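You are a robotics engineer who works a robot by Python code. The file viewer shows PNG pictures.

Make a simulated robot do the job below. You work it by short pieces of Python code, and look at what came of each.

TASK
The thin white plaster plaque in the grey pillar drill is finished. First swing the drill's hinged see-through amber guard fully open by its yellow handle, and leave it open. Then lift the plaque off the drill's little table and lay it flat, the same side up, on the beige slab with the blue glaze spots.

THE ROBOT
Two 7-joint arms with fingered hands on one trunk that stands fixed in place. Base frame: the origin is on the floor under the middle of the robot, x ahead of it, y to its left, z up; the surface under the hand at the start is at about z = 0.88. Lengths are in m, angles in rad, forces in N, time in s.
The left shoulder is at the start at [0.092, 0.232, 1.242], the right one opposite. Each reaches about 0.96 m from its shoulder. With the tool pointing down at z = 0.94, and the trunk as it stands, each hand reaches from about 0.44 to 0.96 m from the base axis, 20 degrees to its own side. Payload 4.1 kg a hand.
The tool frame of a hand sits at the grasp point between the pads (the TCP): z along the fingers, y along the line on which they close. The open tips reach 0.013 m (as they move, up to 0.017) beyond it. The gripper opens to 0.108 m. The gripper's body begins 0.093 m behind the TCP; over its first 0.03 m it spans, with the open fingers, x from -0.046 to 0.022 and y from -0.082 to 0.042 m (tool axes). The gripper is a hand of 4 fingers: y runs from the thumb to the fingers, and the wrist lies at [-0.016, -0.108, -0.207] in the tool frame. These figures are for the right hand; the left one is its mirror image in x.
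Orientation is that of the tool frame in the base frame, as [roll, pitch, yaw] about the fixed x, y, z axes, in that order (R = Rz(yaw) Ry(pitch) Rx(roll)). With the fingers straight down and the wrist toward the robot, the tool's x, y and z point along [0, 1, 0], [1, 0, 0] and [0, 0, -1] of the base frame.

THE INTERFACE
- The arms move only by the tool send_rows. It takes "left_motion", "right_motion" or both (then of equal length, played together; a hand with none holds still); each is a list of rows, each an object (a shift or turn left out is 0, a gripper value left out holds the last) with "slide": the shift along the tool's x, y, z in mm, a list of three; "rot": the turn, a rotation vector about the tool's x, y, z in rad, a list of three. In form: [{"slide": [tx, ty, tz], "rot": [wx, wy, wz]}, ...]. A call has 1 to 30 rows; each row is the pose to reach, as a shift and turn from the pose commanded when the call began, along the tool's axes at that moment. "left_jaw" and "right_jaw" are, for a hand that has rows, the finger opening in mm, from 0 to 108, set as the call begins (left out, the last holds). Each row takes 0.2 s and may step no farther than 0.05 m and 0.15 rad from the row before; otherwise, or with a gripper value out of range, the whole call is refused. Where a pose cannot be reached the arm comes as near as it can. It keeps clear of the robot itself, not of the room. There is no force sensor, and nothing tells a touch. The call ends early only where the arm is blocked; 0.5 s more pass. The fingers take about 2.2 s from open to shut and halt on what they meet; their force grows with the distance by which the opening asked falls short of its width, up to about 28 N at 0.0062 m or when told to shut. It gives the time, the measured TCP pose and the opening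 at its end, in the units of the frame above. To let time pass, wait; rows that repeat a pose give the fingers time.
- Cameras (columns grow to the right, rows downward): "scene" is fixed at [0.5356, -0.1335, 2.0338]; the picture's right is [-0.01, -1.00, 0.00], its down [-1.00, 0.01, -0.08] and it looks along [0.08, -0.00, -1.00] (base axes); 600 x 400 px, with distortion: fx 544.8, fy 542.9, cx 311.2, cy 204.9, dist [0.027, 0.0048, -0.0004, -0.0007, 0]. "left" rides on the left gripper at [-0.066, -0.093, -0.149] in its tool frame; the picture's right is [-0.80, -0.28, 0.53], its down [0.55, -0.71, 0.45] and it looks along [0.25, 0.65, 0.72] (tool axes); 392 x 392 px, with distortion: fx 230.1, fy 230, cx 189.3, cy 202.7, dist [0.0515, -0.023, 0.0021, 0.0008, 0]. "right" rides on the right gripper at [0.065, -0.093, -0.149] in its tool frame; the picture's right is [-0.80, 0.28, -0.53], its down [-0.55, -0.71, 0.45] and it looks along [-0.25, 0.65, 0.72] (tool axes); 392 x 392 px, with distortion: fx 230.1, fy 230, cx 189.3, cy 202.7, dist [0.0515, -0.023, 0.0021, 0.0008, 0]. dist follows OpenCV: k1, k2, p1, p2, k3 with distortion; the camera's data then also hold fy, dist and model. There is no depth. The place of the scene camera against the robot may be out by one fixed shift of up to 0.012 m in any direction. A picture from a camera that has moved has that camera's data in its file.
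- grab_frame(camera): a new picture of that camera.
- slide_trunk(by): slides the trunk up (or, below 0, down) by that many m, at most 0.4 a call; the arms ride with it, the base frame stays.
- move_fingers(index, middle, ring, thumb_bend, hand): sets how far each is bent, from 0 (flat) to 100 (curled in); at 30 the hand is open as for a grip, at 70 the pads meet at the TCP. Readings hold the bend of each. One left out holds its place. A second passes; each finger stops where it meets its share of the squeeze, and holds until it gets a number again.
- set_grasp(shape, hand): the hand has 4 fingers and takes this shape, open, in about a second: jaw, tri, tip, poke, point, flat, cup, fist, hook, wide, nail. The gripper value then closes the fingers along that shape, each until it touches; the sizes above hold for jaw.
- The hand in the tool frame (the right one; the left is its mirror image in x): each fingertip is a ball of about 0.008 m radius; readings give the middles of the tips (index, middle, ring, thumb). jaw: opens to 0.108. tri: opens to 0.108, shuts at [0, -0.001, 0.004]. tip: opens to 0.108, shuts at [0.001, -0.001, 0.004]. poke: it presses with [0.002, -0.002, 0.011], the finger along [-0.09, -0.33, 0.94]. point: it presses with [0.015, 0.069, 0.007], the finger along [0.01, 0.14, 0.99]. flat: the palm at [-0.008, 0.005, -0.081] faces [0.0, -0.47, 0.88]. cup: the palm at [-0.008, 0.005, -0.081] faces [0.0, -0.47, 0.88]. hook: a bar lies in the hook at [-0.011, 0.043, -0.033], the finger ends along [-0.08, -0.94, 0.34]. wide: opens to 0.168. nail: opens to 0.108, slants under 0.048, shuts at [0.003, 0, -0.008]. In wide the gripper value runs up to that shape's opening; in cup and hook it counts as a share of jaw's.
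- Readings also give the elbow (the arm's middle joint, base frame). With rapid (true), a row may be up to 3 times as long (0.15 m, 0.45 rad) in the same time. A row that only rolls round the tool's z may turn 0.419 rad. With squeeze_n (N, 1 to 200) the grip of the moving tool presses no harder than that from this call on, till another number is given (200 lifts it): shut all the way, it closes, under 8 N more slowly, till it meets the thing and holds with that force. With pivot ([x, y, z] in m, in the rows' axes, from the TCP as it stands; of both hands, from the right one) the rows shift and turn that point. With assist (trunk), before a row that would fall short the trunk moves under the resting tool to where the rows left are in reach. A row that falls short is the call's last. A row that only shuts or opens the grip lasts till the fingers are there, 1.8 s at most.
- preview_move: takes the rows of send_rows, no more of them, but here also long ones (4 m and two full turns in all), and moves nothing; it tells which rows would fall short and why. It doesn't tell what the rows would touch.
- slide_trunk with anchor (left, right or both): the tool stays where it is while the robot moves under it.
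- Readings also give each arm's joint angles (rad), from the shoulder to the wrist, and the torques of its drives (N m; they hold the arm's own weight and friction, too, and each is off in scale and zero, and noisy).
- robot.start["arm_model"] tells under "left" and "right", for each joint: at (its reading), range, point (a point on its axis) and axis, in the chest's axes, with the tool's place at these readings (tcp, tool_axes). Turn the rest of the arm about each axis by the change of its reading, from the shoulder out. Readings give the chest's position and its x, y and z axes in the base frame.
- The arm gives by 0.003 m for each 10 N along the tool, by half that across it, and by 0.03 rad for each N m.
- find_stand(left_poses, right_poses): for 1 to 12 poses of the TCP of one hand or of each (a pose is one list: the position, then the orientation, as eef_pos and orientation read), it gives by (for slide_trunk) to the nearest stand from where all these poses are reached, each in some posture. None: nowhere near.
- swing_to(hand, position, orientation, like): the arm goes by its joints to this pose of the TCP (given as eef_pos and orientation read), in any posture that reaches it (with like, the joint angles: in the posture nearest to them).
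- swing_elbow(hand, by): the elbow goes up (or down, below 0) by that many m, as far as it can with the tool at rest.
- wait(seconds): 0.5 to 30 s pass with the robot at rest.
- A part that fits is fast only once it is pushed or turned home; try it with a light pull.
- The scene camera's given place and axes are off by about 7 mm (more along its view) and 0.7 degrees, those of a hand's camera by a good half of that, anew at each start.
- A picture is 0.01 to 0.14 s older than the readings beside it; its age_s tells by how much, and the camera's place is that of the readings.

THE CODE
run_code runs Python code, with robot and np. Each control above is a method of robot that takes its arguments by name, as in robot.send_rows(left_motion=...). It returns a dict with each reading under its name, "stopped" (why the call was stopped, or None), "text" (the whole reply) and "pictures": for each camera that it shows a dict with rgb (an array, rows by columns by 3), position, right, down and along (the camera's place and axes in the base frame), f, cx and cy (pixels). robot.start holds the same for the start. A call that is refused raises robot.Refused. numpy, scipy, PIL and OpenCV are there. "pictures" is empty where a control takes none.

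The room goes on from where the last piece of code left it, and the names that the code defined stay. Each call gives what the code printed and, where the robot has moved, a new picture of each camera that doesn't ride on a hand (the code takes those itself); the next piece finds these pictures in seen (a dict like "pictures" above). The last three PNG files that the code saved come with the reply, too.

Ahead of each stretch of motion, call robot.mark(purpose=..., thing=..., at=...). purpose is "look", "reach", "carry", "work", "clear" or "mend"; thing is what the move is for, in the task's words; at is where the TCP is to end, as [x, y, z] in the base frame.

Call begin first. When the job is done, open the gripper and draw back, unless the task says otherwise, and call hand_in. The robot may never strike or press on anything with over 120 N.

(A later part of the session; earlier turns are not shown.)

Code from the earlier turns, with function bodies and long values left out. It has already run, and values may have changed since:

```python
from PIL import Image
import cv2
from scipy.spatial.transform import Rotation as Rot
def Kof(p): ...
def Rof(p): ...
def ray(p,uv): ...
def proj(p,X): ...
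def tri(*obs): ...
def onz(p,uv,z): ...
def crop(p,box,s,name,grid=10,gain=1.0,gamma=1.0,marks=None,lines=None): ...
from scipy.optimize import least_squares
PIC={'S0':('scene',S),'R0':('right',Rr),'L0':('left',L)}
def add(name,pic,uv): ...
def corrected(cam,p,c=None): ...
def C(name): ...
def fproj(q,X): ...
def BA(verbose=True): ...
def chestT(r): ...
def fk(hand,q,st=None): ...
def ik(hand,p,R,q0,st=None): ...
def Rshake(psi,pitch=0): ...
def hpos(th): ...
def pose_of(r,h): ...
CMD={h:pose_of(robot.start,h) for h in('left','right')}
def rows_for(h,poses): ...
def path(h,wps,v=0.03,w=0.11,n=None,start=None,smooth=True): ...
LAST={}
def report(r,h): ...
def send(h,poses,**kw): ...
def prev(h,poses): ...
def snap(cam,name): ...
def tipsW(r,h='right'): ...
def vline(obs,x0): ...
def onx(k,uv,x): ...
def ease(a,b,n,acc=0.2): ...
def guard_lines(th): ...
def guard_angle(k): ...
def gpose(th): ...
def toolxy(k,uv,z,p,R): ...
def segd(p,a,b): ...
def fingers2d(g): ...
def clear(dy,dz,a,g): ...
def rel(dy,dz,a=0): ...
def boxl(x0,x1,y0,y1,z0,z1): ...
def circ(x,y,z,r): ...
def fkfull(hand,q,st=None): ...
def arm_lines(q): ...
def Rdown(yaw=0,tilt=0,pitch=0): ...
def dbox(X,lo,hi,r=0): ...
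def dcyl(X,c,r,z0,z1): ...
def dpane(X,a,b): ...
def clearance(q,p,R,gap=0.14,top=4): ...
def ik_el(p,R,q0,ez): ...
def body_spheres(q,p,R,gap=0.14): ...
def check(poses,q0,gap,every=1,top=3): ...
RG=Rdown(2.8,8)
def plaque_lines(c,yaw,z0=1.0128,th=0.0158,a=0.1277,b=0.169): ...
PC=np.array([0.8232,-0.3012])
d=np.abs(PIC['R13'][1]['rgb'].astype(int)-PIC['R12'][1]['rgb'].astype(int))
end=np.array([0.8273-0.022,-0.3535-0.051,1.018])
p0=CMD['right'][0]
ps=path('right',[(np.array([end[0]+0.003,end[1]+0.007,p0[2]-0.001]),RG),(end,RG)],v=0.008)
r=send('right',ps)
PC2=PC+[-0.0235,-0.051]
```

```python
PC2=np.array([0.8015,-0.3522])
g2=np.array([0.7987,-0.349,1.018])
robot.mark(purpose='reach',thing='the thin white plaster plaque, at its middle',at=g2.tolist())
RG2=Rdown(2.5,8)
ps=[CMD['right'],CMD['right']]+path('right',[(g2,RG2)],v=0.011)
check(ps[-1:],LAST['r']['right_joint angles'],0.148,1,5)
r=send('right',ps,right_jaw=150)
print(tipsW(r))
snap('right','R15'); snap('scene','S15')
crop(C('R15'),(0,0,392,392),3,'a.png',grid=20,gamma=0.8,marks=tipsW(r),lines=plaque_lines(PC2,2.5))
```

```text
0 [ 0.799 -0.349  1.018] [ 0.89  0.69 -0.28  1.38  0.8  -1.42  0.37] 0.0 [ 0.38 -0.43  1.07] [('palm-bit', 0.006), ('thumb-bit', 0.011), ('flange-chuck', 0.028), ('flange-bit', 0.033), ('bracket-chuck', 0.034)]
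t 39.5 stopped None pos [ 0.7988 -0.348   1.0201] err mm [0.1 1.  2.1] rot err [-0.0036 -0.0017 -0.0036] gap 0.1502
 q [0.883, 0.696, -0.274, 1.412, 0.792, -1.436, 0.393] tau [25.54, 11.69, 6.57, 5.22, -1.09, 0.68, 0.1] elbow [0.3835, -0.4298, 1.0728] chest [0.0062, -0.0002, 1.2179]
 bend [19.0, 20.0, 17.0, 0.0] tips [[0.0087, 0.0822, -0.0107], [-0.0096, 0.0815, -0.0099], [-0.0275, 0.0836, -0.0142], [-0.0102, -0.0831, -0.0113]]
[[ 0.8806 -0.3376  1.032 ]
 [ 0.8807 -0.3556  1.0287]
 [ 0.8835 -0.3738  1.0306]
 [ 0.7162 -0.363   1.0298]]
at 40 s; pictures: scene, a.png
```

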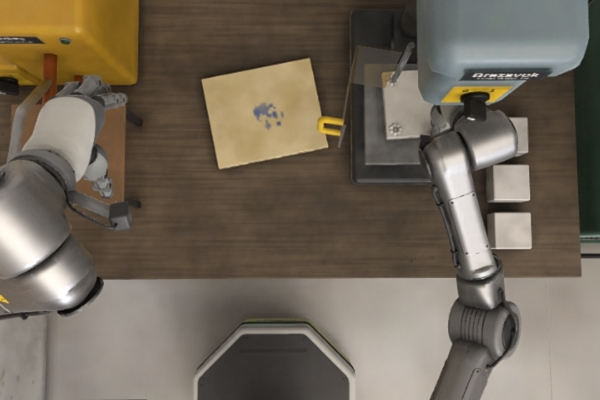

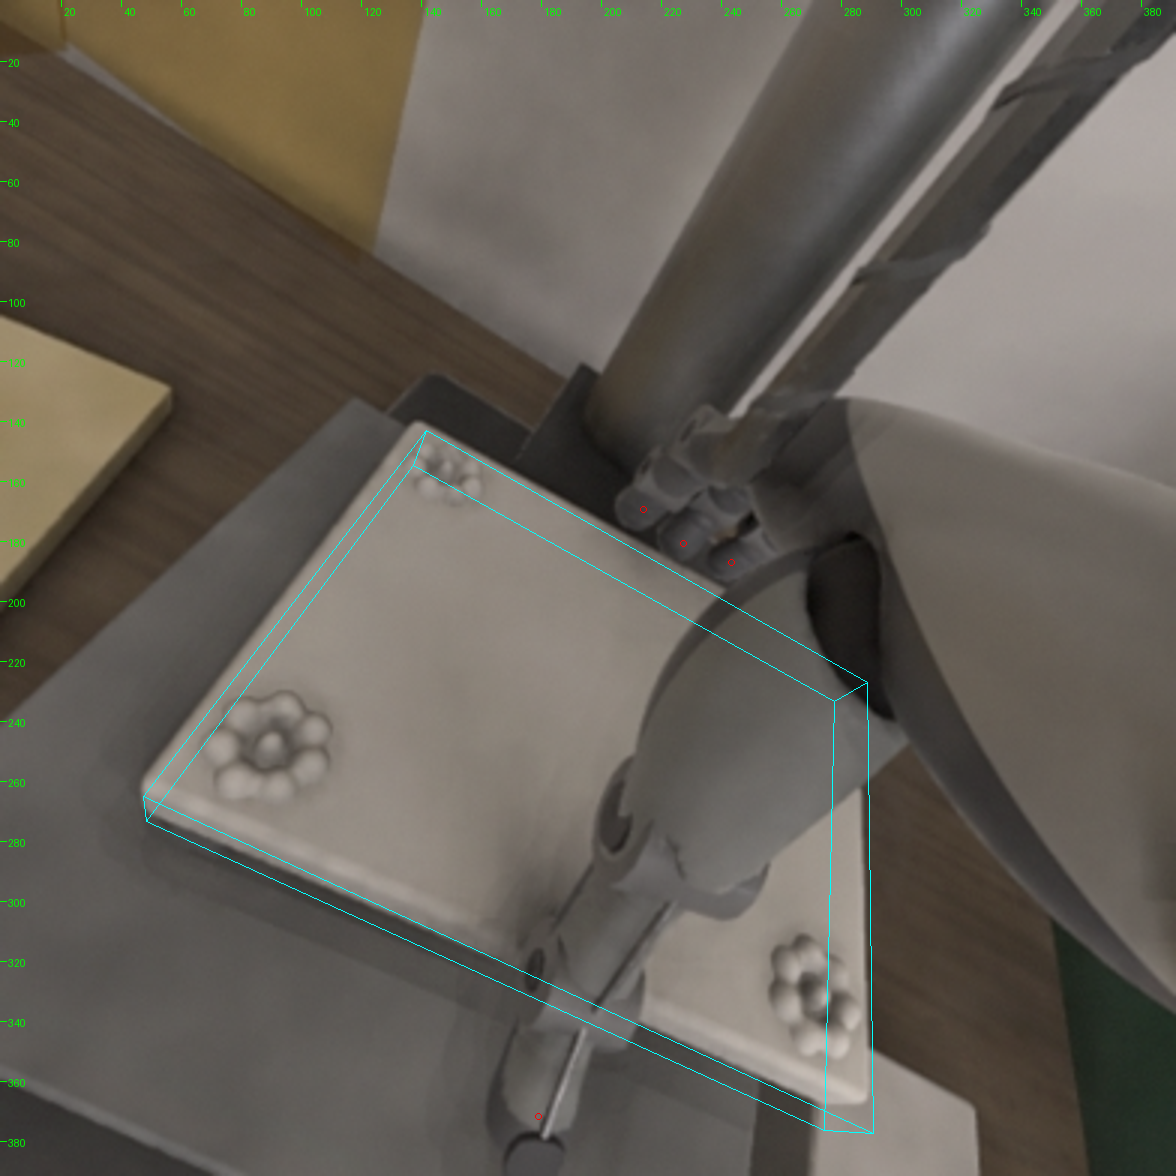

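```python
c=C('R15')
for n,uv in [('BL',(139.3,139.5)),('FL',(45.5,260.5)),('FR',(289.5,367.5))]: print(n,onz(c,uv,1.0285))
for n,uv in [('rBL',(148.5,156)),('rFL',(90,247)),('rFR',(271,331))]: print(n,onz(c,uv,1.030))
print('scene rFL',onz(C('S15'),(394.5,129),1.03))
crop(C('S15'),(370,60,470,160),9,'b.png',gamma=0.8,lines=plaque_lines(PC2,2.5))
```

```text
BL [ 0.8642 -0.2613  1.0285]
FL [ 0.7357 -0.2681  1.0285]
FR [ 0.7465 -0.4383  1.0285]
rBL [ 0.8501 -0.2775  1.03  ]
rFL [ 0.7533 -0.2837  1.03  ]
rFR [ 0.7618 -0.4206  1.03  ]
scene rFL [ 0.7512 -0.2848  1.03  ]
at 40 s; pictures: b.png
```

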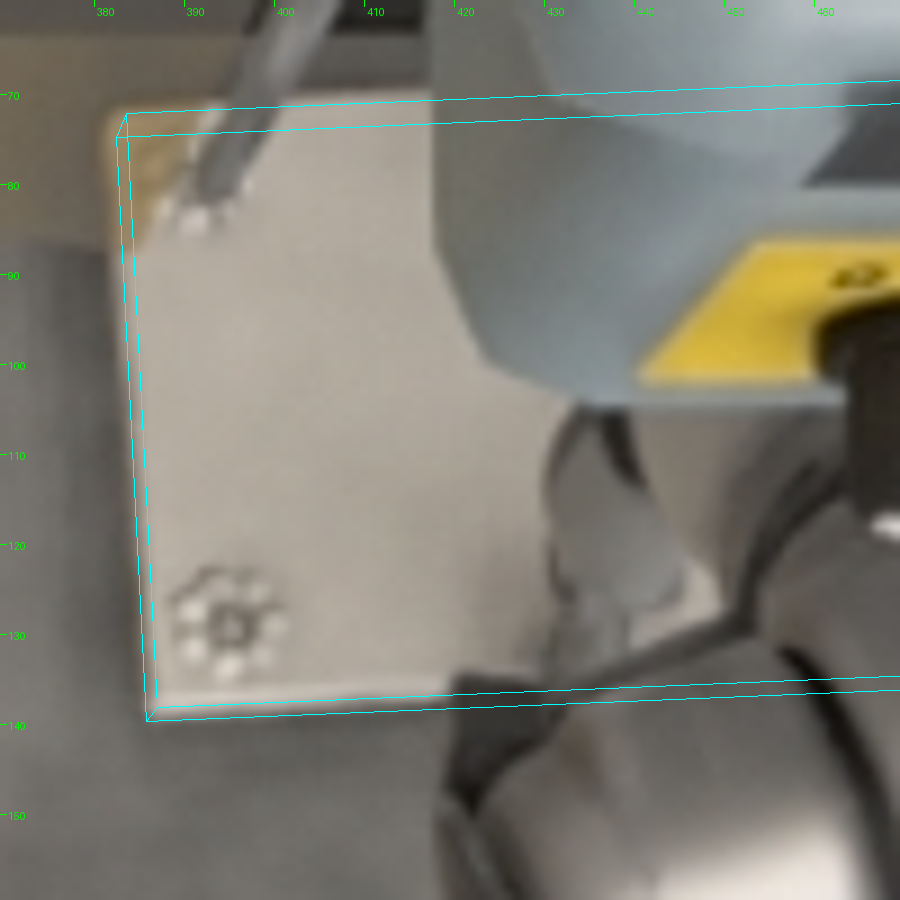

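```python
g2=np.array([0.8007,-0.349,1.0172]); RG2=Rdown(3.0,8)
r=send('right',[(g2,RG2)]*3,right_jaw=100,squeeze_n=16)
print(tipsW(r))
snap('right','R16')
robot.mark(purpose='carry',thing='the thin white plaster plaque',at=[0.817,-0.01,0.903])
ps=[(g2+[0,-0.0004,0.002],RG2),(g2+[-0.0005,-0.0012,0.0055],RG2),(g2+[-0.001,-0.002,0.009],RG2)]
r=send('right',ps)
print(tipsW(r))
snap('right','R17'); snap('scene','S17')
def dif(a,b,name):
    A=PIC[a][1]['rgb'].astype(float).mean(2);B=PIC[b][1]['rgb'].astype(float).mean(2)
    Image.fromarray(np.clip(128+(B-A)*4,0,255).astype(np.uint8)).resize((1000,1000)).save(name)
dif('R16','R17','b.png')
crop(C('R17'),(0,60,392,392),3,'a.png',grid=20,gamma=0.8,marks=tipsW(r))
```

```text
t 40.6 stopped None pos [ 0.7994 -0.3467  1.0198] err mm [-1.3  2.3  2.6] rot err [-0.0037  0.0014 -0.0009] gap 0.1395
 q [0.89, 0.695, -0.278, 1.398, 0.801, -1.433, 0.379] tau [24.35, 12.05, 5.55, 4.09, -1.12, 0.95, -0.01] elbow [0.3841, -0.4265, 1.071] chest [0.0056, 0.001, 1.2168]
 bend [27.0, 25.0, 24.0, 9.0] tips [[0.0092, 0.07, -0.003], [-0.0092, 0.0713, -0.0029], [-0.0282, 0.0717, -0.0052], [-0.0093, -0.074, -0.0039]]
[[ 0.8689 -0.3344  1.0239]
 [ 0.8711 -0.3525  1.0213]
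 [ 0.8725 -0.3716  1.021 ]
 [ 0.726  -0.3602  1.0225]]
t 41.7 stopped None pos [ 0.7984 -0.3498  1.0268] err mm [-1.3  1.2  0.6] rot err [-0.0018  0.0025 -0.0048] gap 0.136
 q [0.897, 0.702, -0.271, 1.401, 0.808, -1.445, 0.379] tau [28.85, 13.72, 7.56, 5.85, -1.34, 1.16, 0.05] elbow [0.3823, -0.4316, 1.0781] chest [0.0069, -0.0014, 1.2161]
 bend [27.0, 26.0, 25.0, 2.0] tips [[0.0082, 0.0694, -0.0029], [-0.0087, 0.0705, -0.0009], [-0.0282, 0.0708, -0.0053], [-0.0093, -0.0727, -0.0025]]
[[ 0.8674 -0.3388  1.0306]
 [ 0.8692 -0.3552  1.0263]
 [ 0.8705 -0.3751  1.028 ]
 [ 0.7262 -0.3628  1.0282]]
at 42 s; pictures: scene, b.png, a.png
```

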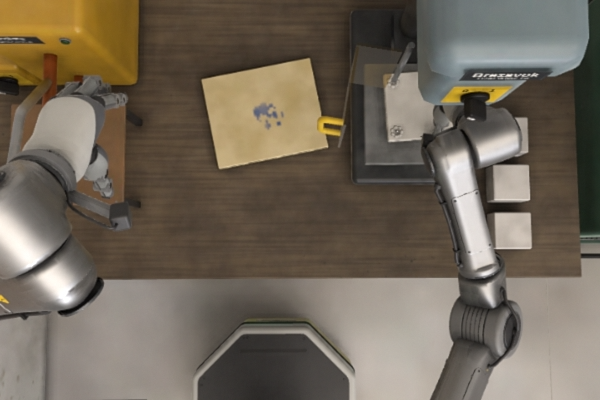

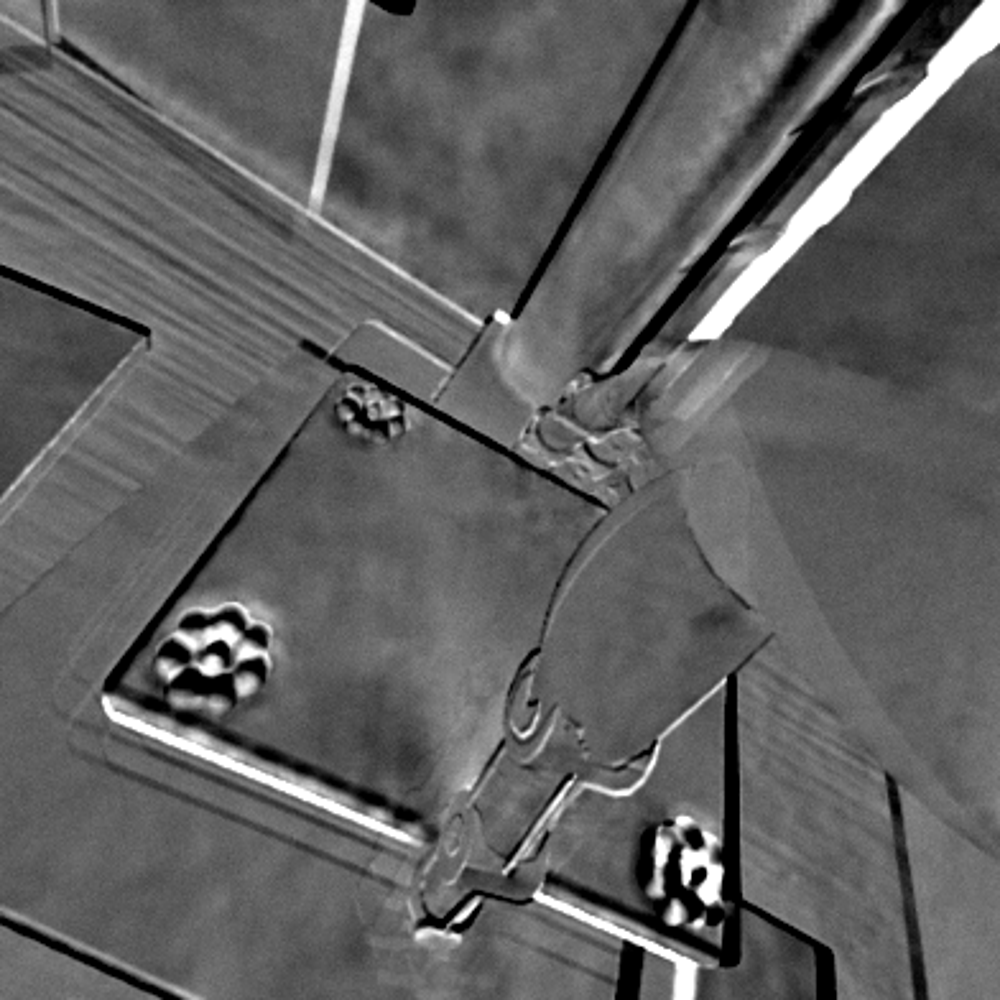

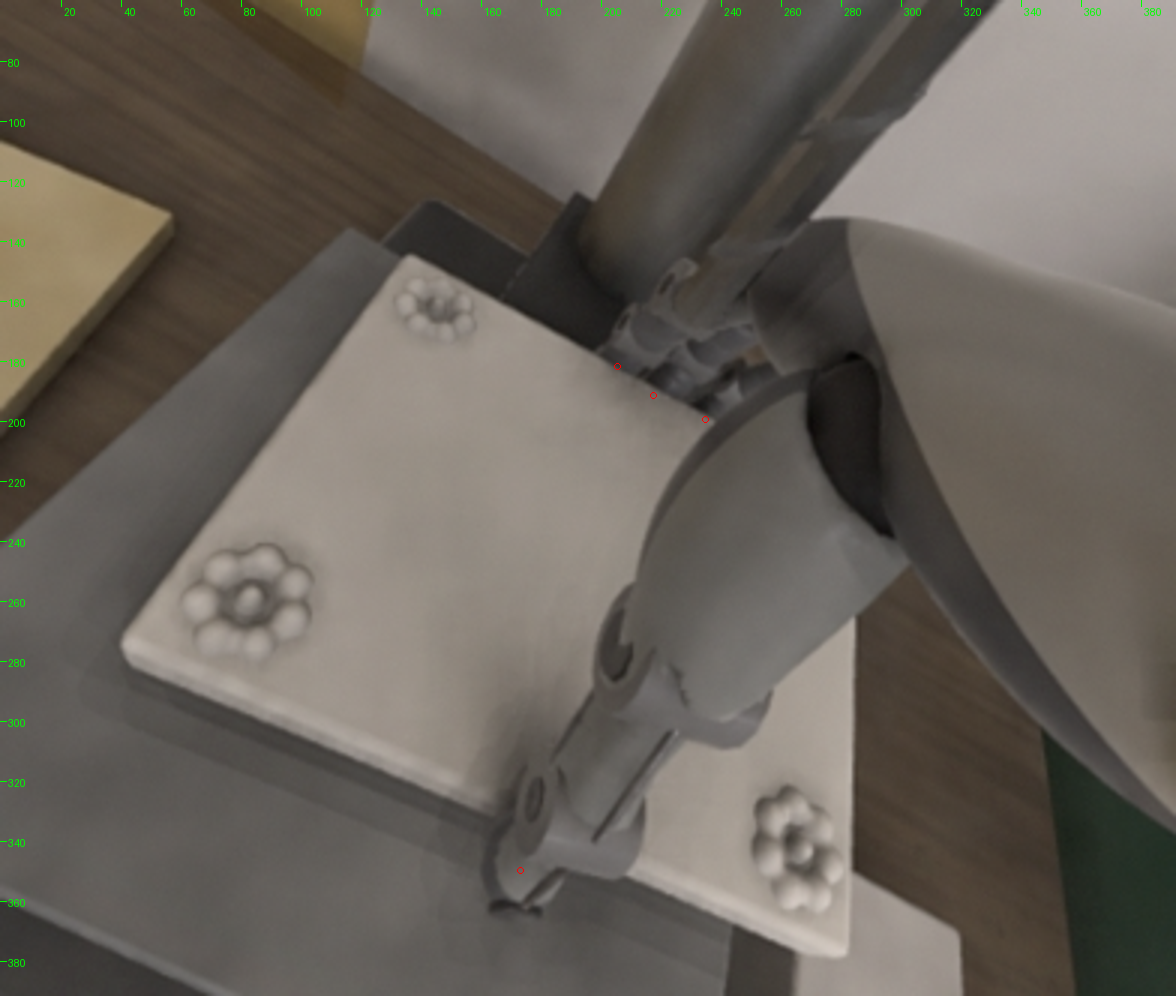

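```python
crop(C('R17'),(20,130,300,392),4,'a.png',gamma=0.9)
crop(C('R16'),(20,130,300,392),4,'b.png',gamma=0.9)
crop(C('S17'),(370,60,470,160),9,'c.png',gamma=0.8)
```

```text
at 42 s; pictures: a.png, b.png, c.png
```

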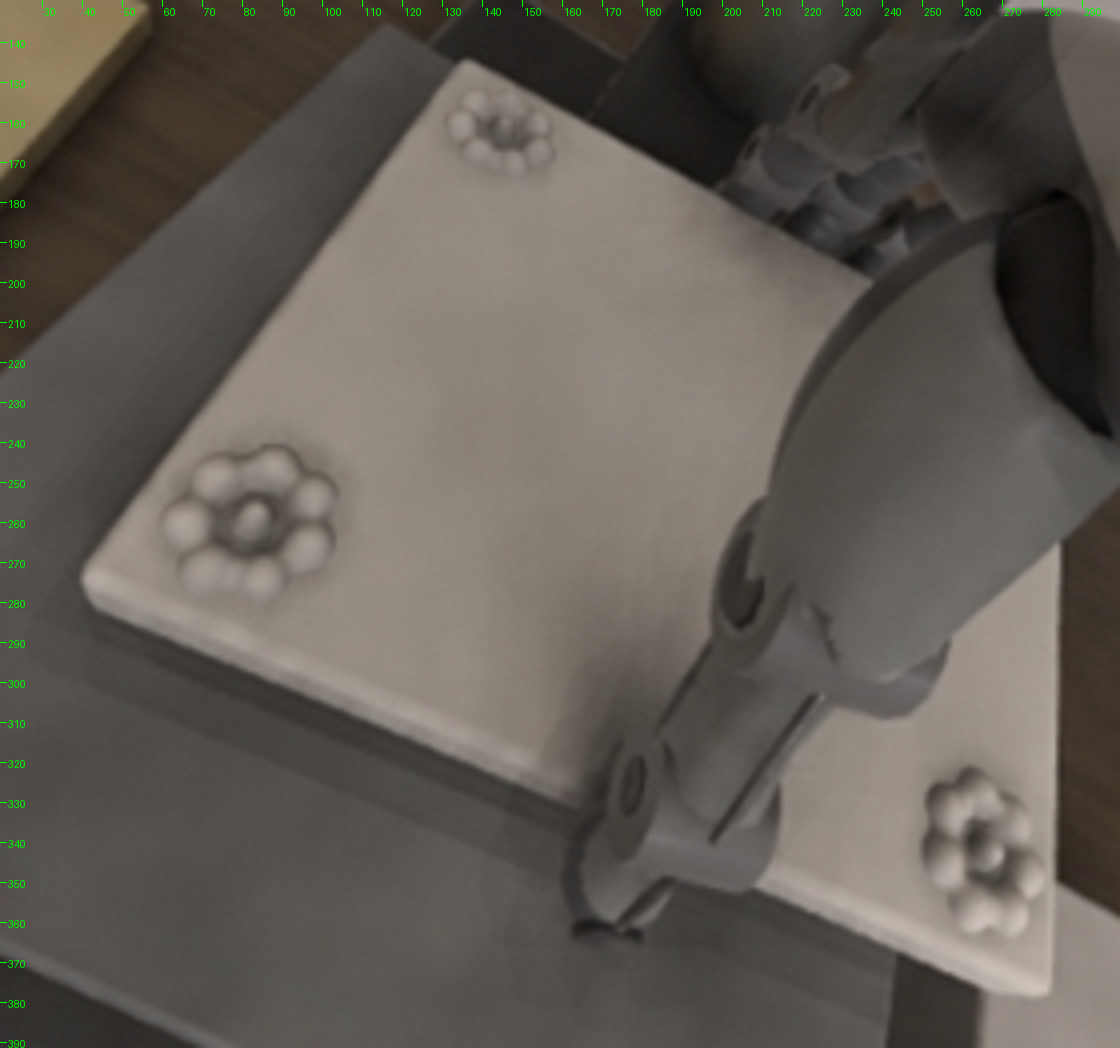

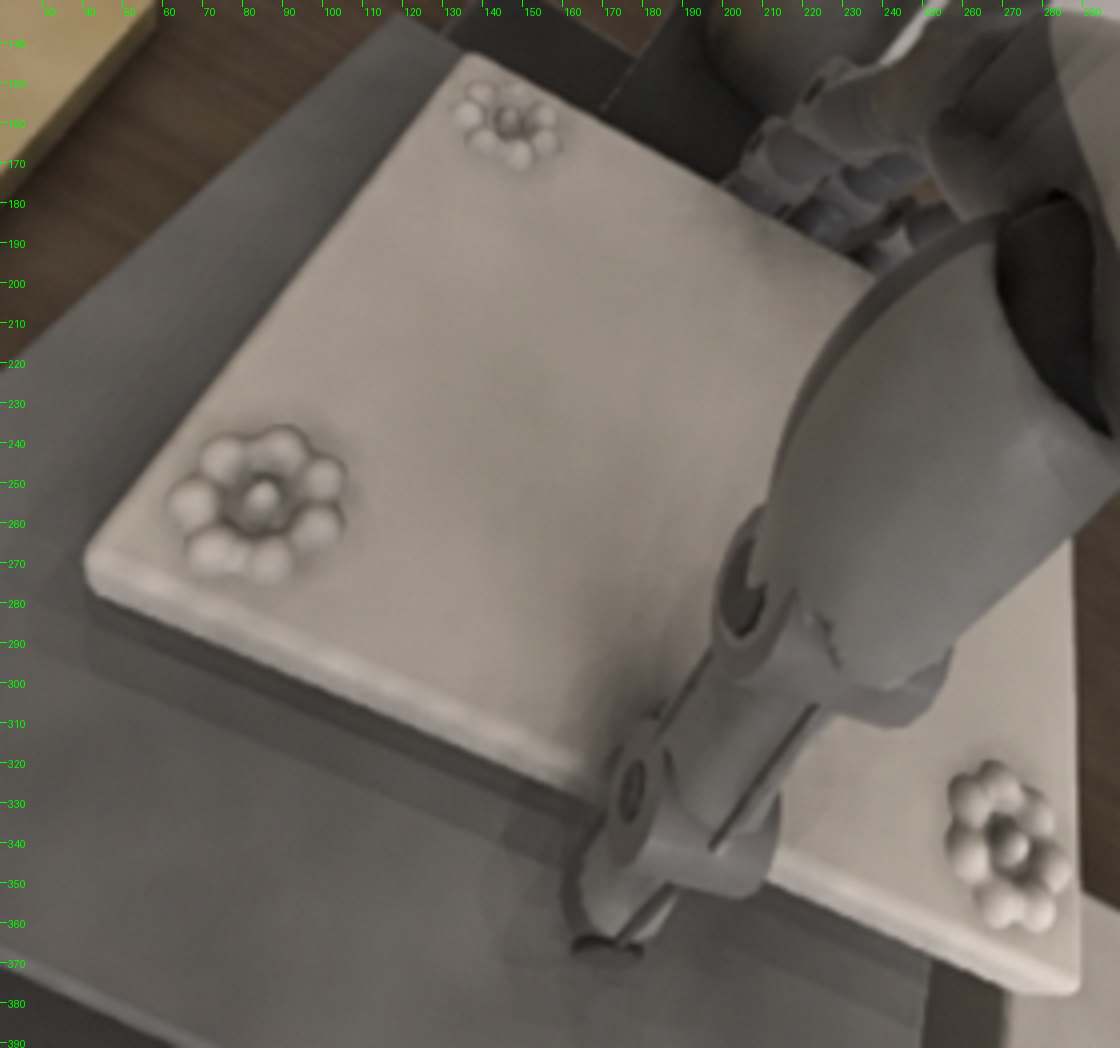

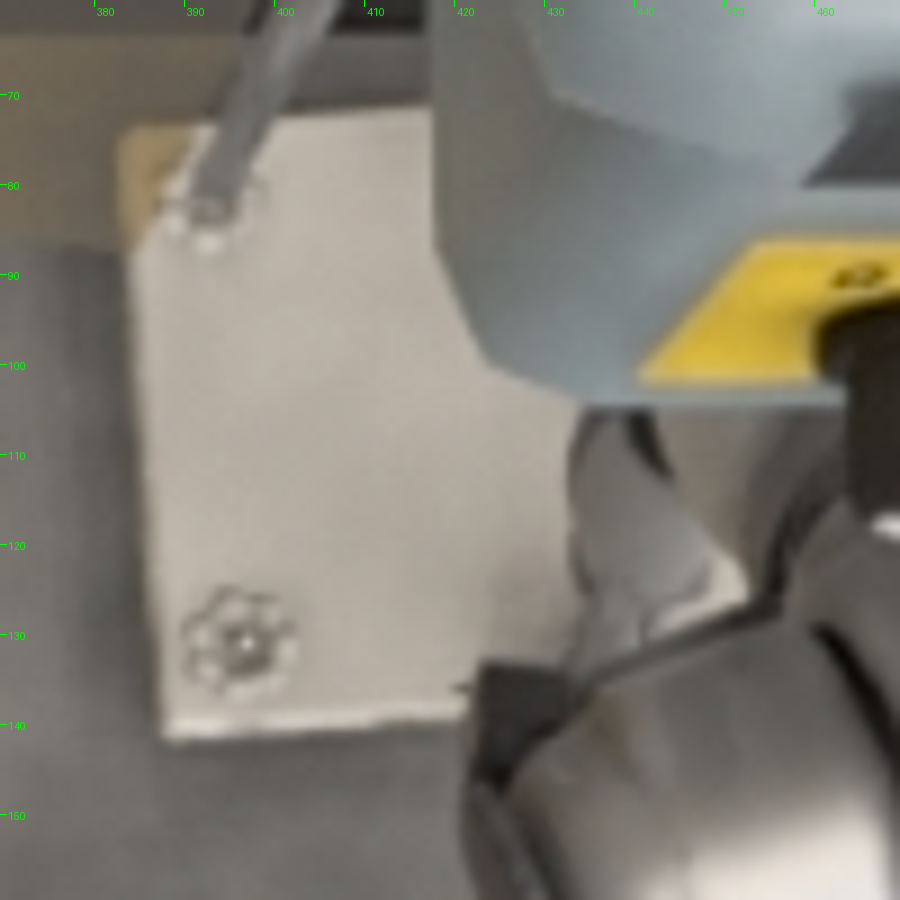

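```python
def track(a,b,uv,h):
    A=cv2.GaussianBlur(PIC[a][1]['rgb'].astype(np.float32).mean(2),(0,0),0.8);B=cv2.GaussianBlur(PIC[b][1]['rgb'].astype(np.float32).mean(2),(0,0),0.8)
    s=4;A=cv2.resize(A,None,fx=s,fy=s,interpolation=cv2.INTER_CUBIC);B=cv2.resize(B,None,fx=s,fy=s,interpolation=cv2.INTER_CUBIC)
    u,v=int(round((uv[0]+.5)*s)),int(round((uv[1]+.5)*s));H=h*s;m=14*s
    T=A[v-H:v+H,u-H:u+H]; u0,v0=max(0,u-H-m),max(0,v-H-m)
    Rm=cv2.matchTemplate(B[v0:v+H+m,u0:u+H+m],T,cv2.TM_CCOEFF_NORMED); _,sc,_,l=cv2.minMaxLoc(Rm)
    return np.array(uv)+(np.array([u0+l[0]-(u-H),v0+l[1]-(v-H)]))/s,sc
F16={'rBL':((146.7,159.5),1.0305,10),'rFL':((84.5,254.5),1.0305,20),'rFR':((271,341),1.0305,13),'cBL':((137,143),1.0285,7),'cFL':((41,269),1.0285,9),'cFR':((288.5,376),1.0285,8)}
X16={k:onz(C('R16'),uv,z) for k,(uv,z,h) in F16.items()}
def fitpose(b,ref='R16',U0=None,init=None,verbose=True):
    U={k:track(ref,b,(U0 or {k:v[0] for k,v in F16.items()})[k],F16[k][2]) for k in F16}
    cen=np.array([0.803,-0.35,1.0285]); cb=C(b)
    def tr(x,X): return cen+x[:3]+Rot.from_rotvec(x[3:]).apply(X-cen)
    def f(x): return np.concatenate([(fproj(cb,tr(x,X16[k]))-U[k][0])*(1 if k[0]=='r' else 0.6) for k in F16])
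    s=least_squares(f,np.zeros(6) if init is None else init,x_scale=[.001]*3+[.01]*3)
    if verbose:
        print({k:(np.round(v[0],1).tolist(),round(v[1],2)) for k,v in U.items()}); print('shift mm',s.x[:3]*1000,'rot deg',np.degrees(s.x[3:]),'res',np.round(s.fun,1))
        for k in('cBL','cFL','cFR'): print(k,tr(s.x,X16[k]))
    return s.x,{k:tuple(v[0]) for k,v in U.items()}
print(X16)
x17,U17=fitpose('R17')
```

```text
{'rBL': array([ 0.8455, -0.2782,  1.0305]), 'rFL': array([ 0.7486, -0.2847,  1.0305]), 'rFR': array([ 0.7576, -0.4217,  1.0305]), 'cBL': array([ 0.8592, -0.2617,  1.0285]), 'cFL': array([ 0.7317, -0.2704,  1.0285]), 'cFR': array([ 0.7438, -0.4387,  1.0285])}
{'rBL': ([145.4, 161.5], 0.94), 'rFL': ([82.5, 259.5], 0.97), 'rFR': ([265.0, 342.8], 0.97), 'cBL': ([135.8, 144.8], 0.99), 'cFL': ([40.8, 273.0], 0.99), 'cFR': ([281.5, 376.5], 0.99)}
shift mm [-1.703  -2.8056  2.6667] rot deg [-0.4721 -2.8635 -0.2227] res [-0.   0.1 -0.  -0.3  0.  -0.1  0.2 -0.1 -0.   0.5 -0.1  0.1]
cBL [ 0.8578 -0.2647  1.0333]
cFL [ 0.7304 -0.2729  1.027 ]
cFR [ 0.7418 -0.4413  1.0289]
at 42 s; pictures: none, as the robot has not moved
```

```python
p17,R17=pose_of(LAST['r'],'right')
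c17=C('R17')
def tool_ray(uv):
    o,d=ray(c17,uv); return R17.T@(o-p17),R17.T@d
def at_xt(uv,xt):
    o,d=tool_ray(uv); return o+d*(xt-o[0])/d[0]
ims=[]
for k in ['R1','R0','R17','R12','R15','R9']:
    a=(np.clip(PIC[k][1]['rgb']/255.*1.3,0,1)**0.8*255).astype(np.uint8)[240:392,150:240]
    ims.append(cv2.resize(a,None,fx=3,fy=3,interpolation=cv2.INTER_CUBIC))
Image.fromarray(np.concatenate(ims,1)).save('a.png')
for nm,ip,mp,tip in [('gap38',(181.5,276),(204.5,268),(-0.0017,-0.0275,0.0031)),('gap108',(178.3,305.5),(204.3,270),(-0.0067,-0.0609,0.0015)),('R17',(177.5,325.5),(205,277),(-0.0093,-0.0727,-0.0025)),('R12',(178,333.5),(205,281),(-0.0093,-0.0773,-0.0056)),('R15',(177.7,323),(204.5,273),(-0.0102,-0.0831,-0.0113)),('R9',(178,333),(206,279),(-0.0097,-0.0901,-0.0162))]:
    for dx in (0.008,0.011):
        I=at_xt(ip,tip[0]+dx+0.001); M=at_xt(mp,tip[0]+dx+0.006); d=np.array(tip)[1:]-I[1:]
        print(nm,dx,I,M,'len',round(np.linalg.norm(d),4),round(np.linalg.norm(I[1:]-M[1:]),4),'outward deg',round(np.degrees(np.arctan2(-d[0],d[1])),1))
```

```text
gap38 0.008 [ 0.0073 -0.0368 -0.018 ] [ 0.0123 -0.0438 -0.0537] len 0.023 0.0364 outward deg -23.8
gap38 0.011 [ 0.0103 -0.04   -0.0247] [ 0.0153 -0.0469 -0.0591] len 0.0305 0.035 outward deg -24.2
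gap108 0.008 [ 0.0023 -0.0532 -0.0159] [ 0.0073 -0.0399 -0.045 ] len 0.019 0.0321 outward deg 23.7
gap108 0.011 [ 0.0053 -0.0554 -0.0222] [ 0.0103 -0.0429 -0.0504] len 0.0244 0.0308 outward deg 13.0
R17 0.008 [-0.0003 -0.0637 -0.0173] [ 0.0047 -0.0423 -0.0431] len 0.0173 0.0335 outward deg 31.3
R17 0.011 [ 0.0027 -0.0653 -0.0233] [ 0.0077 -0.0451 -0.0484] len 0.0221 0.0322 outward deg 19.5
R12 0.008 [-0.0003 -0.0681 -0.0207] [ 0.0047 -0.0449 -0.0442] len 0.0177 0.033 outward deg 31.5
R12 0.011 [ 0.0027 -0.0695 -0.0266] [ 0.0077 -0.0476 -0.0494] len 0.0224 0.0317 outward deg 20.4
R15 0.008 [-0.0012 -0.0618 -0.0148] [ 0.0038 -0.0385 -0.0399] len 0.0216 0.0342 outward deg 80.6
R15 0.011 [ 0.0018 -0.0635 -0.0209] [ 0.0068 -0.0415 -0.0452] len 0.0218 0.0328 outward deg 64.0
R9 0.008 [-0.0007 -0.0676 -0.0197] [ 0.0043 -0.0435 -0.044 ] len 0.0228 0.0342 outward deg 81.1
R9 0.011 [ 0.0023 -0.0691 -0.0256] [ 0.0073 -0.0462 -0.0492] len 0.023 0.0328 outward deg 65.9
at 42 s; pictures: a.png
```

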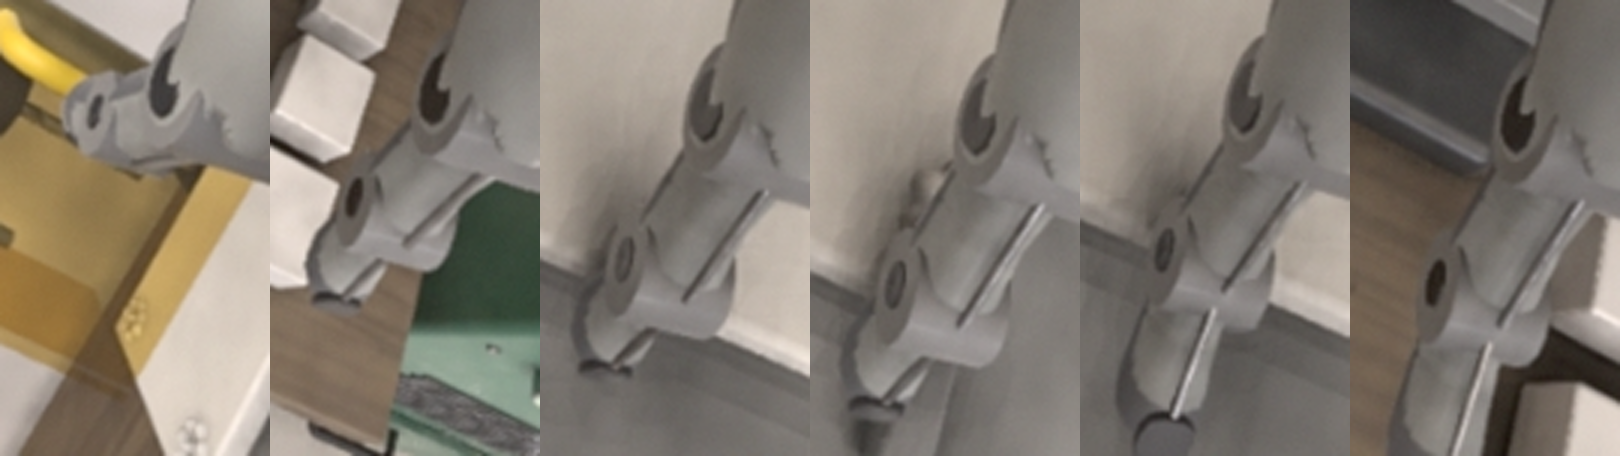

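```python
def jac_F(q,p):
    Pj,Aj=fkfull('right',q,LAST['r']); return np.array([np.cross(Aj[i],p-Pj[i]) for i in range(7)])
J=jac_F(LAST['r']['right_joint angles'],np.array([0.80,-0.35,1.025])); print(J[:,2])
t15=np.array([25.54,11.69,6.57,5.22,-1.09,0.68,0.1]); t16=np.array([24.35,12.05,5.55,4.09,-1.12,0.95,-0.01]); t17=np.array(LAST['r']['right_joint torques'])
print((t17-t15)/J[:,2],(t17-t16)/J[:,2])
F12={'rBL':((89,130),1.0305,13),'cBL':((82,112),1.0285,8),'rFL':((14,214),1.0305,9),'rBR':((222,209),1.0305,6),'rFR':((190,301),1.032,5)}
for k,(uv,z,h) in F12.items():
    u,sc=track('R12','R13',uv,h); X=onz(C('R12'),uv,z)
    print(k,u-np.array(uv),round(sc,2),'if static',fproj(C('R13'),X)-np.array(uv))
```

```text
[ 0.6949  0.235   0.305   0.2859 -0.0548  0.1199  0.0139]
[ 4.763   8.637   3.2462  2.2032  4.5593  4.003  -3.5873] [6.4754 7.1053 6.5907 6.1551 4.0122 1.7513 4.3048]
rBL [-1.25  6.5 ] 0.97 if static [-1.9953  4.2626]
cBL [-0.5   7.25] 1.0 if static [-1.7938  4.3419]
rFL [0.75 6.25] 0.99 if static [-0.8967  4.1707]
rBR [-1.    0.75] 0.85 if static [-3.9244  2.5206]
rFR [-0.75  0.75] 0.97 if static [-4.7689  1.5868]
at 42 s; pictures: none, as the robot has not moved
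```

```python
g3=np.array([0.7995,-0.3495,1.0142]); RG3=Rdown(3.0,8,-1.6)
robot.mark(purpose='mend',thing='the thin white plaster plaque, after the thumb slid',at=g3.tolist())
p0=CMD['right'][0]
r=send('right',[(p0+[0,0.0003,-0.003],RG2),(p0+[0,0.0008,-0.006],RG2),(p0+[0,0.001,-0.007],RG2)])
r=send('right',[CMD['right']]+path('right',[(g3,RG3)],n=3),right_jaw=147)
print(tipsW(r))
snap('right','R18')
crop(C('R18'),(0,60,392,392),3,'a.png',grid=20,gamma=0.8,marks=tipsW(r),lines=plaque_lines([0.8025,-0.351],3.5))
```

```text
t 42.8 stopped None pos [ 0.7997 -0.3497  1.0237] err mm [0.  0.3 4.5] rot err [-0.0043  0.0133 -0.0023] gap 0.1327
 q [0.902, 0.698, -0.278, 1.386, 0.81, -1.447, 0.374] tau [24.25, 10.75, 5.41, 4.36, -0.81, 0.66, 0.0] elbow [0.3857, -0.4269, 1.0785] chest [0.0065, 0.0005, 1.2167]
 bend [27.0, 26.0, 25.0, 0.0] tips [[0.0082, 0.0694, -0.0029], [-0.01, 0.0709, 0.0003], [-0.0283, 0.0711, -0.004], [-0.0093, -0.0727, -0.0025]]
t 44.9 stopped None pos [ 0.7993 -0.3474  1.017 ] err mm [-0.2  2.1  2.8] rot err [-0.0017  0.0022  0.0002] gap 0.1477
 q [0.866, 0.695, -0.267, 1.424, 0.787, -1.408, 0.384] tau [25.25, 11.55, 5.78, 4.33, -0.91, 0.69, 0.04] elbow [0.3794, -0.4324, 1.0684] chest [0.0064, 0.0004, 1.2167]
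 bend [20.0, 21.0, 18.0, 0.0] tips [[0.0087, 0.081, -0.0091], [-0.0103, 0.0812, -0.0095], [-0.0281, 0.0823, -0.0127], [-0.01, -0.0836, -0.0119]]
[[ 0.8796 -0.3361  1.0293]
 [ 0.8807 -0.355   1.027 ]
 [ 0.8827 -0.373   1.0278]
 [ 0.7161 -0.363   1.0253]]
at 45 s; pictures: scene, a.png
```

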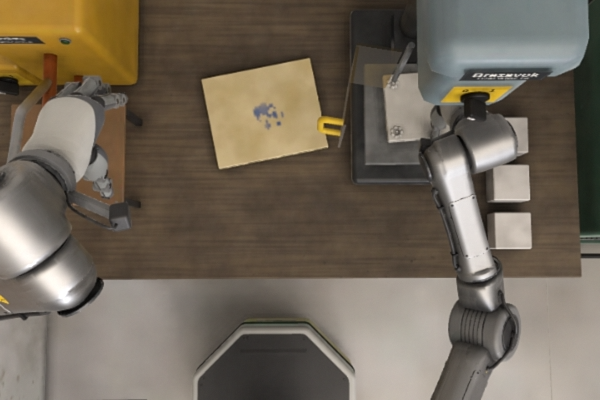

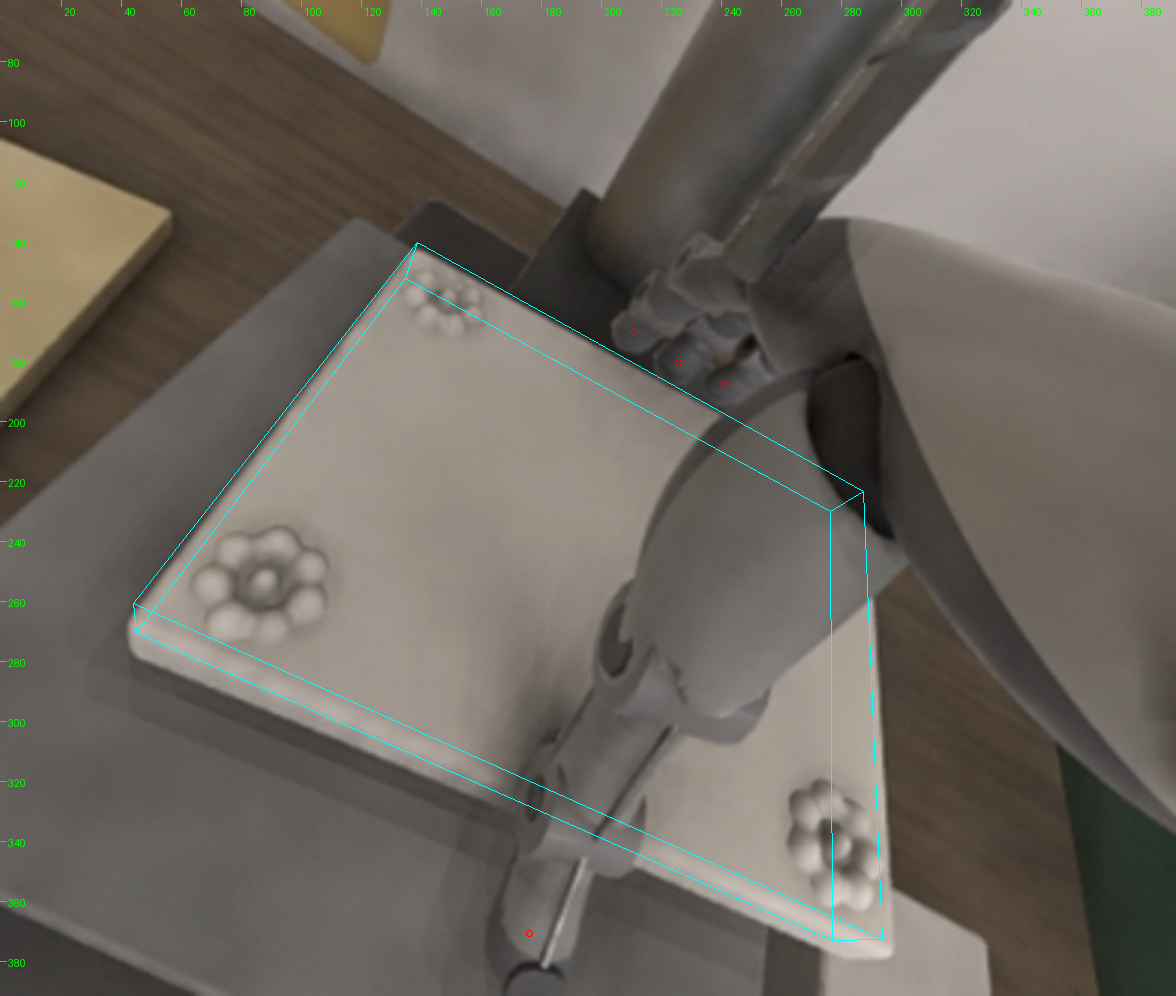

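```python
g3=np.array([0.7950,-0.3505,1.0142])
r=send('right',[(g3,RG3)]*8,right_jaw=0,squeeze_n=26)
print(tipsW(r))
snap('right','R19'); snap('scene','S19')
crop(C('R19'),(20,130,310,392),4,'a.png',gamma=0.9,marks=tipsW(r))
```

```text
t 47.0 stopped None pos [ 0.7949 -0.3486  1.0176] err mm [-0.1  1.9  3.4] rot err [ 0.0011 -0.0135 -0.0011] gap 0.1323
 q [0.846, 0.7, -0.258, 1.456, 0.782, -1.405, 0.393] tau [22.37, 11.43, 5.55, 4.31, -0.78, -0.26, -0.02] elbow [0.3718, -0.4356, 1.0634] chest [0.0067, 0.0004, 1.2166]
 bend [27.0, 27.0, 26.0, 0.0] tips [[0.0094, 0.0693, -0.0003], [-0.0093, 0.0683, -0.0016], [-0.0277, 0.0691, -0.0047], [-0.0096, -0.0739, -0.004]]
[[ 0.8636 -0.3361  1.0221]
 [ 0.8635 -0.3548  1.0207]
 [ 0.8652 -0.3734  1.0212]
 [ 0.7215 -0.3622  1.0172]]
at 47 s; pictures: scene, a.png
```

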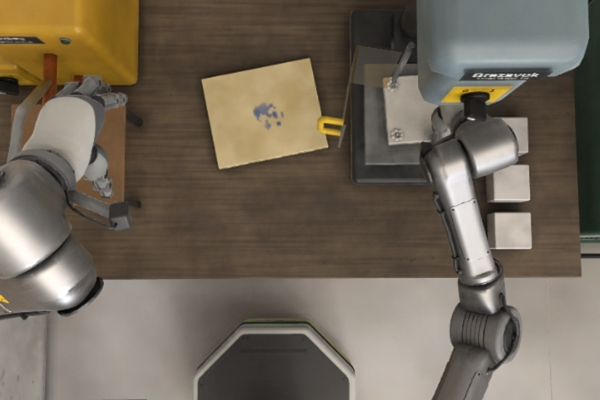

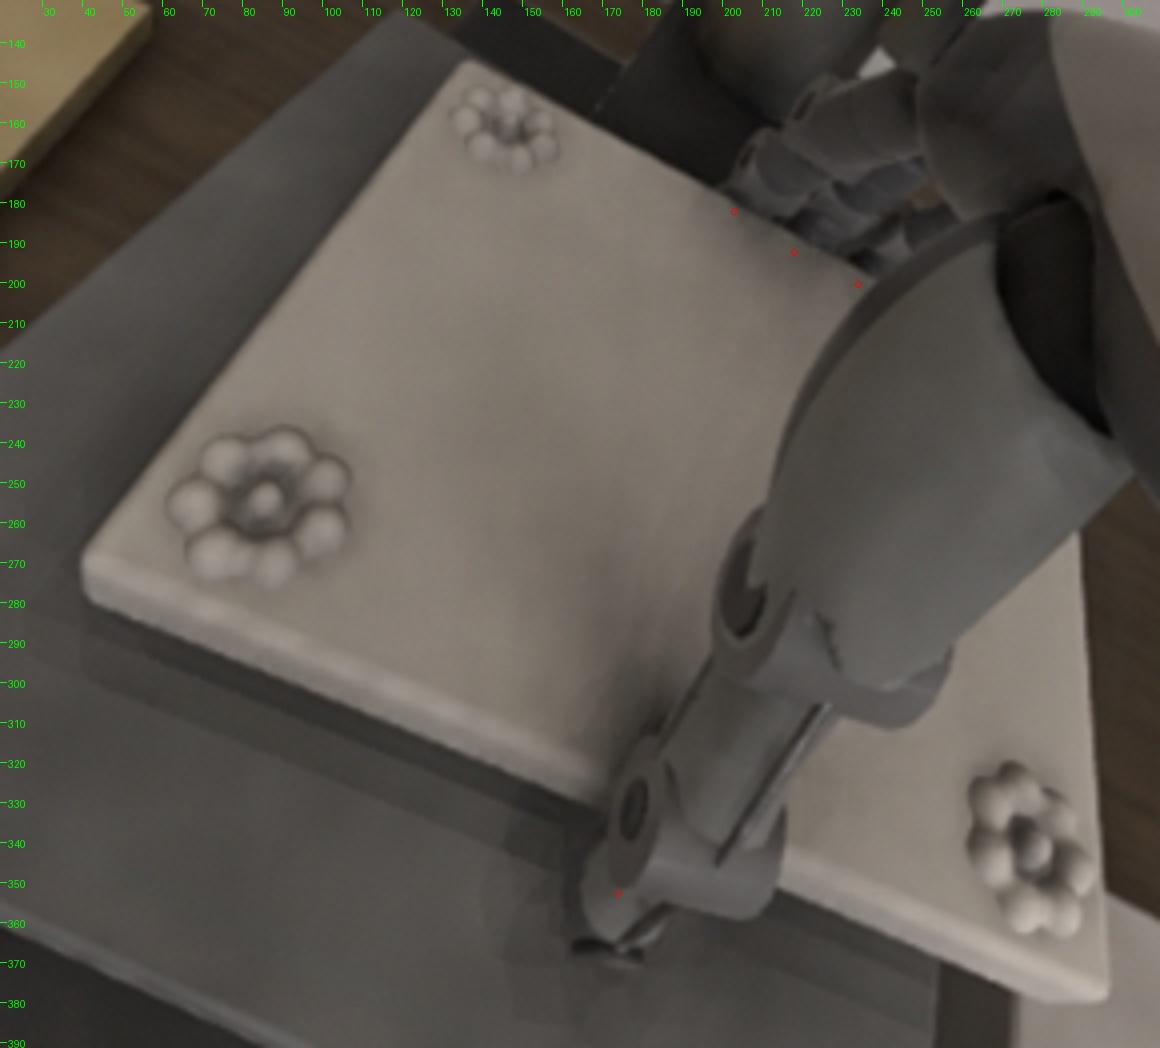

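```python
robot.mark(purpose='carry',thing='the thin white plaster plaque',at=[0.817,-0.01,0.903])
ps=path('right',[(g3+[-0.002,-0.003,0.014],RG3)],n=5)
r=send('right',ps)
print(tipsW(r))
snap('right','R20'); snap('scene','S20')
F16={'rBL':((146.5,161),1.0305,10),'rFL':((85,255),1.0305,20),'rFR':((277,341.5),1.0305,13),'cBL':((137,144.5),1.0285,7),'cFL':((40.5,270),1.0285,9),'cFR':((295.5,378),1.0285,8)}
X16={k:onz(C('R19'),uv,z) for k,(uv,z,h) in F16.items()}; print(X16)
x20,U20=fitpose('R20','R19')
dif('R19','R20','b.png')
```

```text
t 48.5 stopped None pos [ 0.7922 -0.3539  1.0293] err mm [-0.8 -0.4  1.1] rot err [ 0.0014 -0.0006  0.0008] gap 0.1318
 q [0.864, 0.714, -0.251, 1.457, 0.801, -1.436, 0.391] tau [29.02, 13.13, 7.9, 5.95, -1.37, 1.31, 0.13] elbow [0.3774, -0.4402, 1.0693] chest [0.0076, -0.0003, 1.2167]
 bend [29.0, 28.0, 27.0, 0.0] tips [[0.0088, 0.0667, 0.0001], [-0.0086, 0.067, 0.0006], [-0.027, 0.0671, -0.0038], [-0.0095, -0.0762, -0.0048]]
[[ 0.8583 -0.3419  1.0323]
 [ 0.8596 -0.359   1.0294]
 [ 0.8605 -0.3778  1.0312]
 [ 0.7165 -0.3677  1.0306]]
{'rBL': array([ 0.8386, -0.2808,  1.0305]), 'rFL': array([ 0.7422, -0.2873,  1.0305]), 'rFR': array([ 0.7521, -0.4242,  1.0305]), 'cBL': array([ 0.8532, -0.2644,  1.0285]), 'cFL': array([ 0.7254, -0.2731,  1.0285]), 'cFR': array([ 0.7379, -0.4408,  1.0285])}
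{'rBL': ([144.8, 164.0], 0.93), 'rFL': ([83.0, 259.2], 0.98), 'rFR': ([278.8, 344.2], 0.99), 'cBL': ([134.8, 147.8], 0.99), 'cFL': ([37.8, 275.2], 1.0), 'cFR': ([298.2, 381.2], 1.0)}
shift mm [-5.2524 -4.2571 12.2088] rot deg [-0.9226  1.2916  0.4177] res [-0.2 -0.   0.   0.   0.   0.   0.1 -0.   0.1 -0.1 -0.   0. ]
cBL [ 0.8473 -0.2684  1.0382]
cFL [ 0.7196 -0.278   1.0412]
cFR [ 0.7334 -0.4455  1.0436]
at 48 s; pictures: scene, b.png
```

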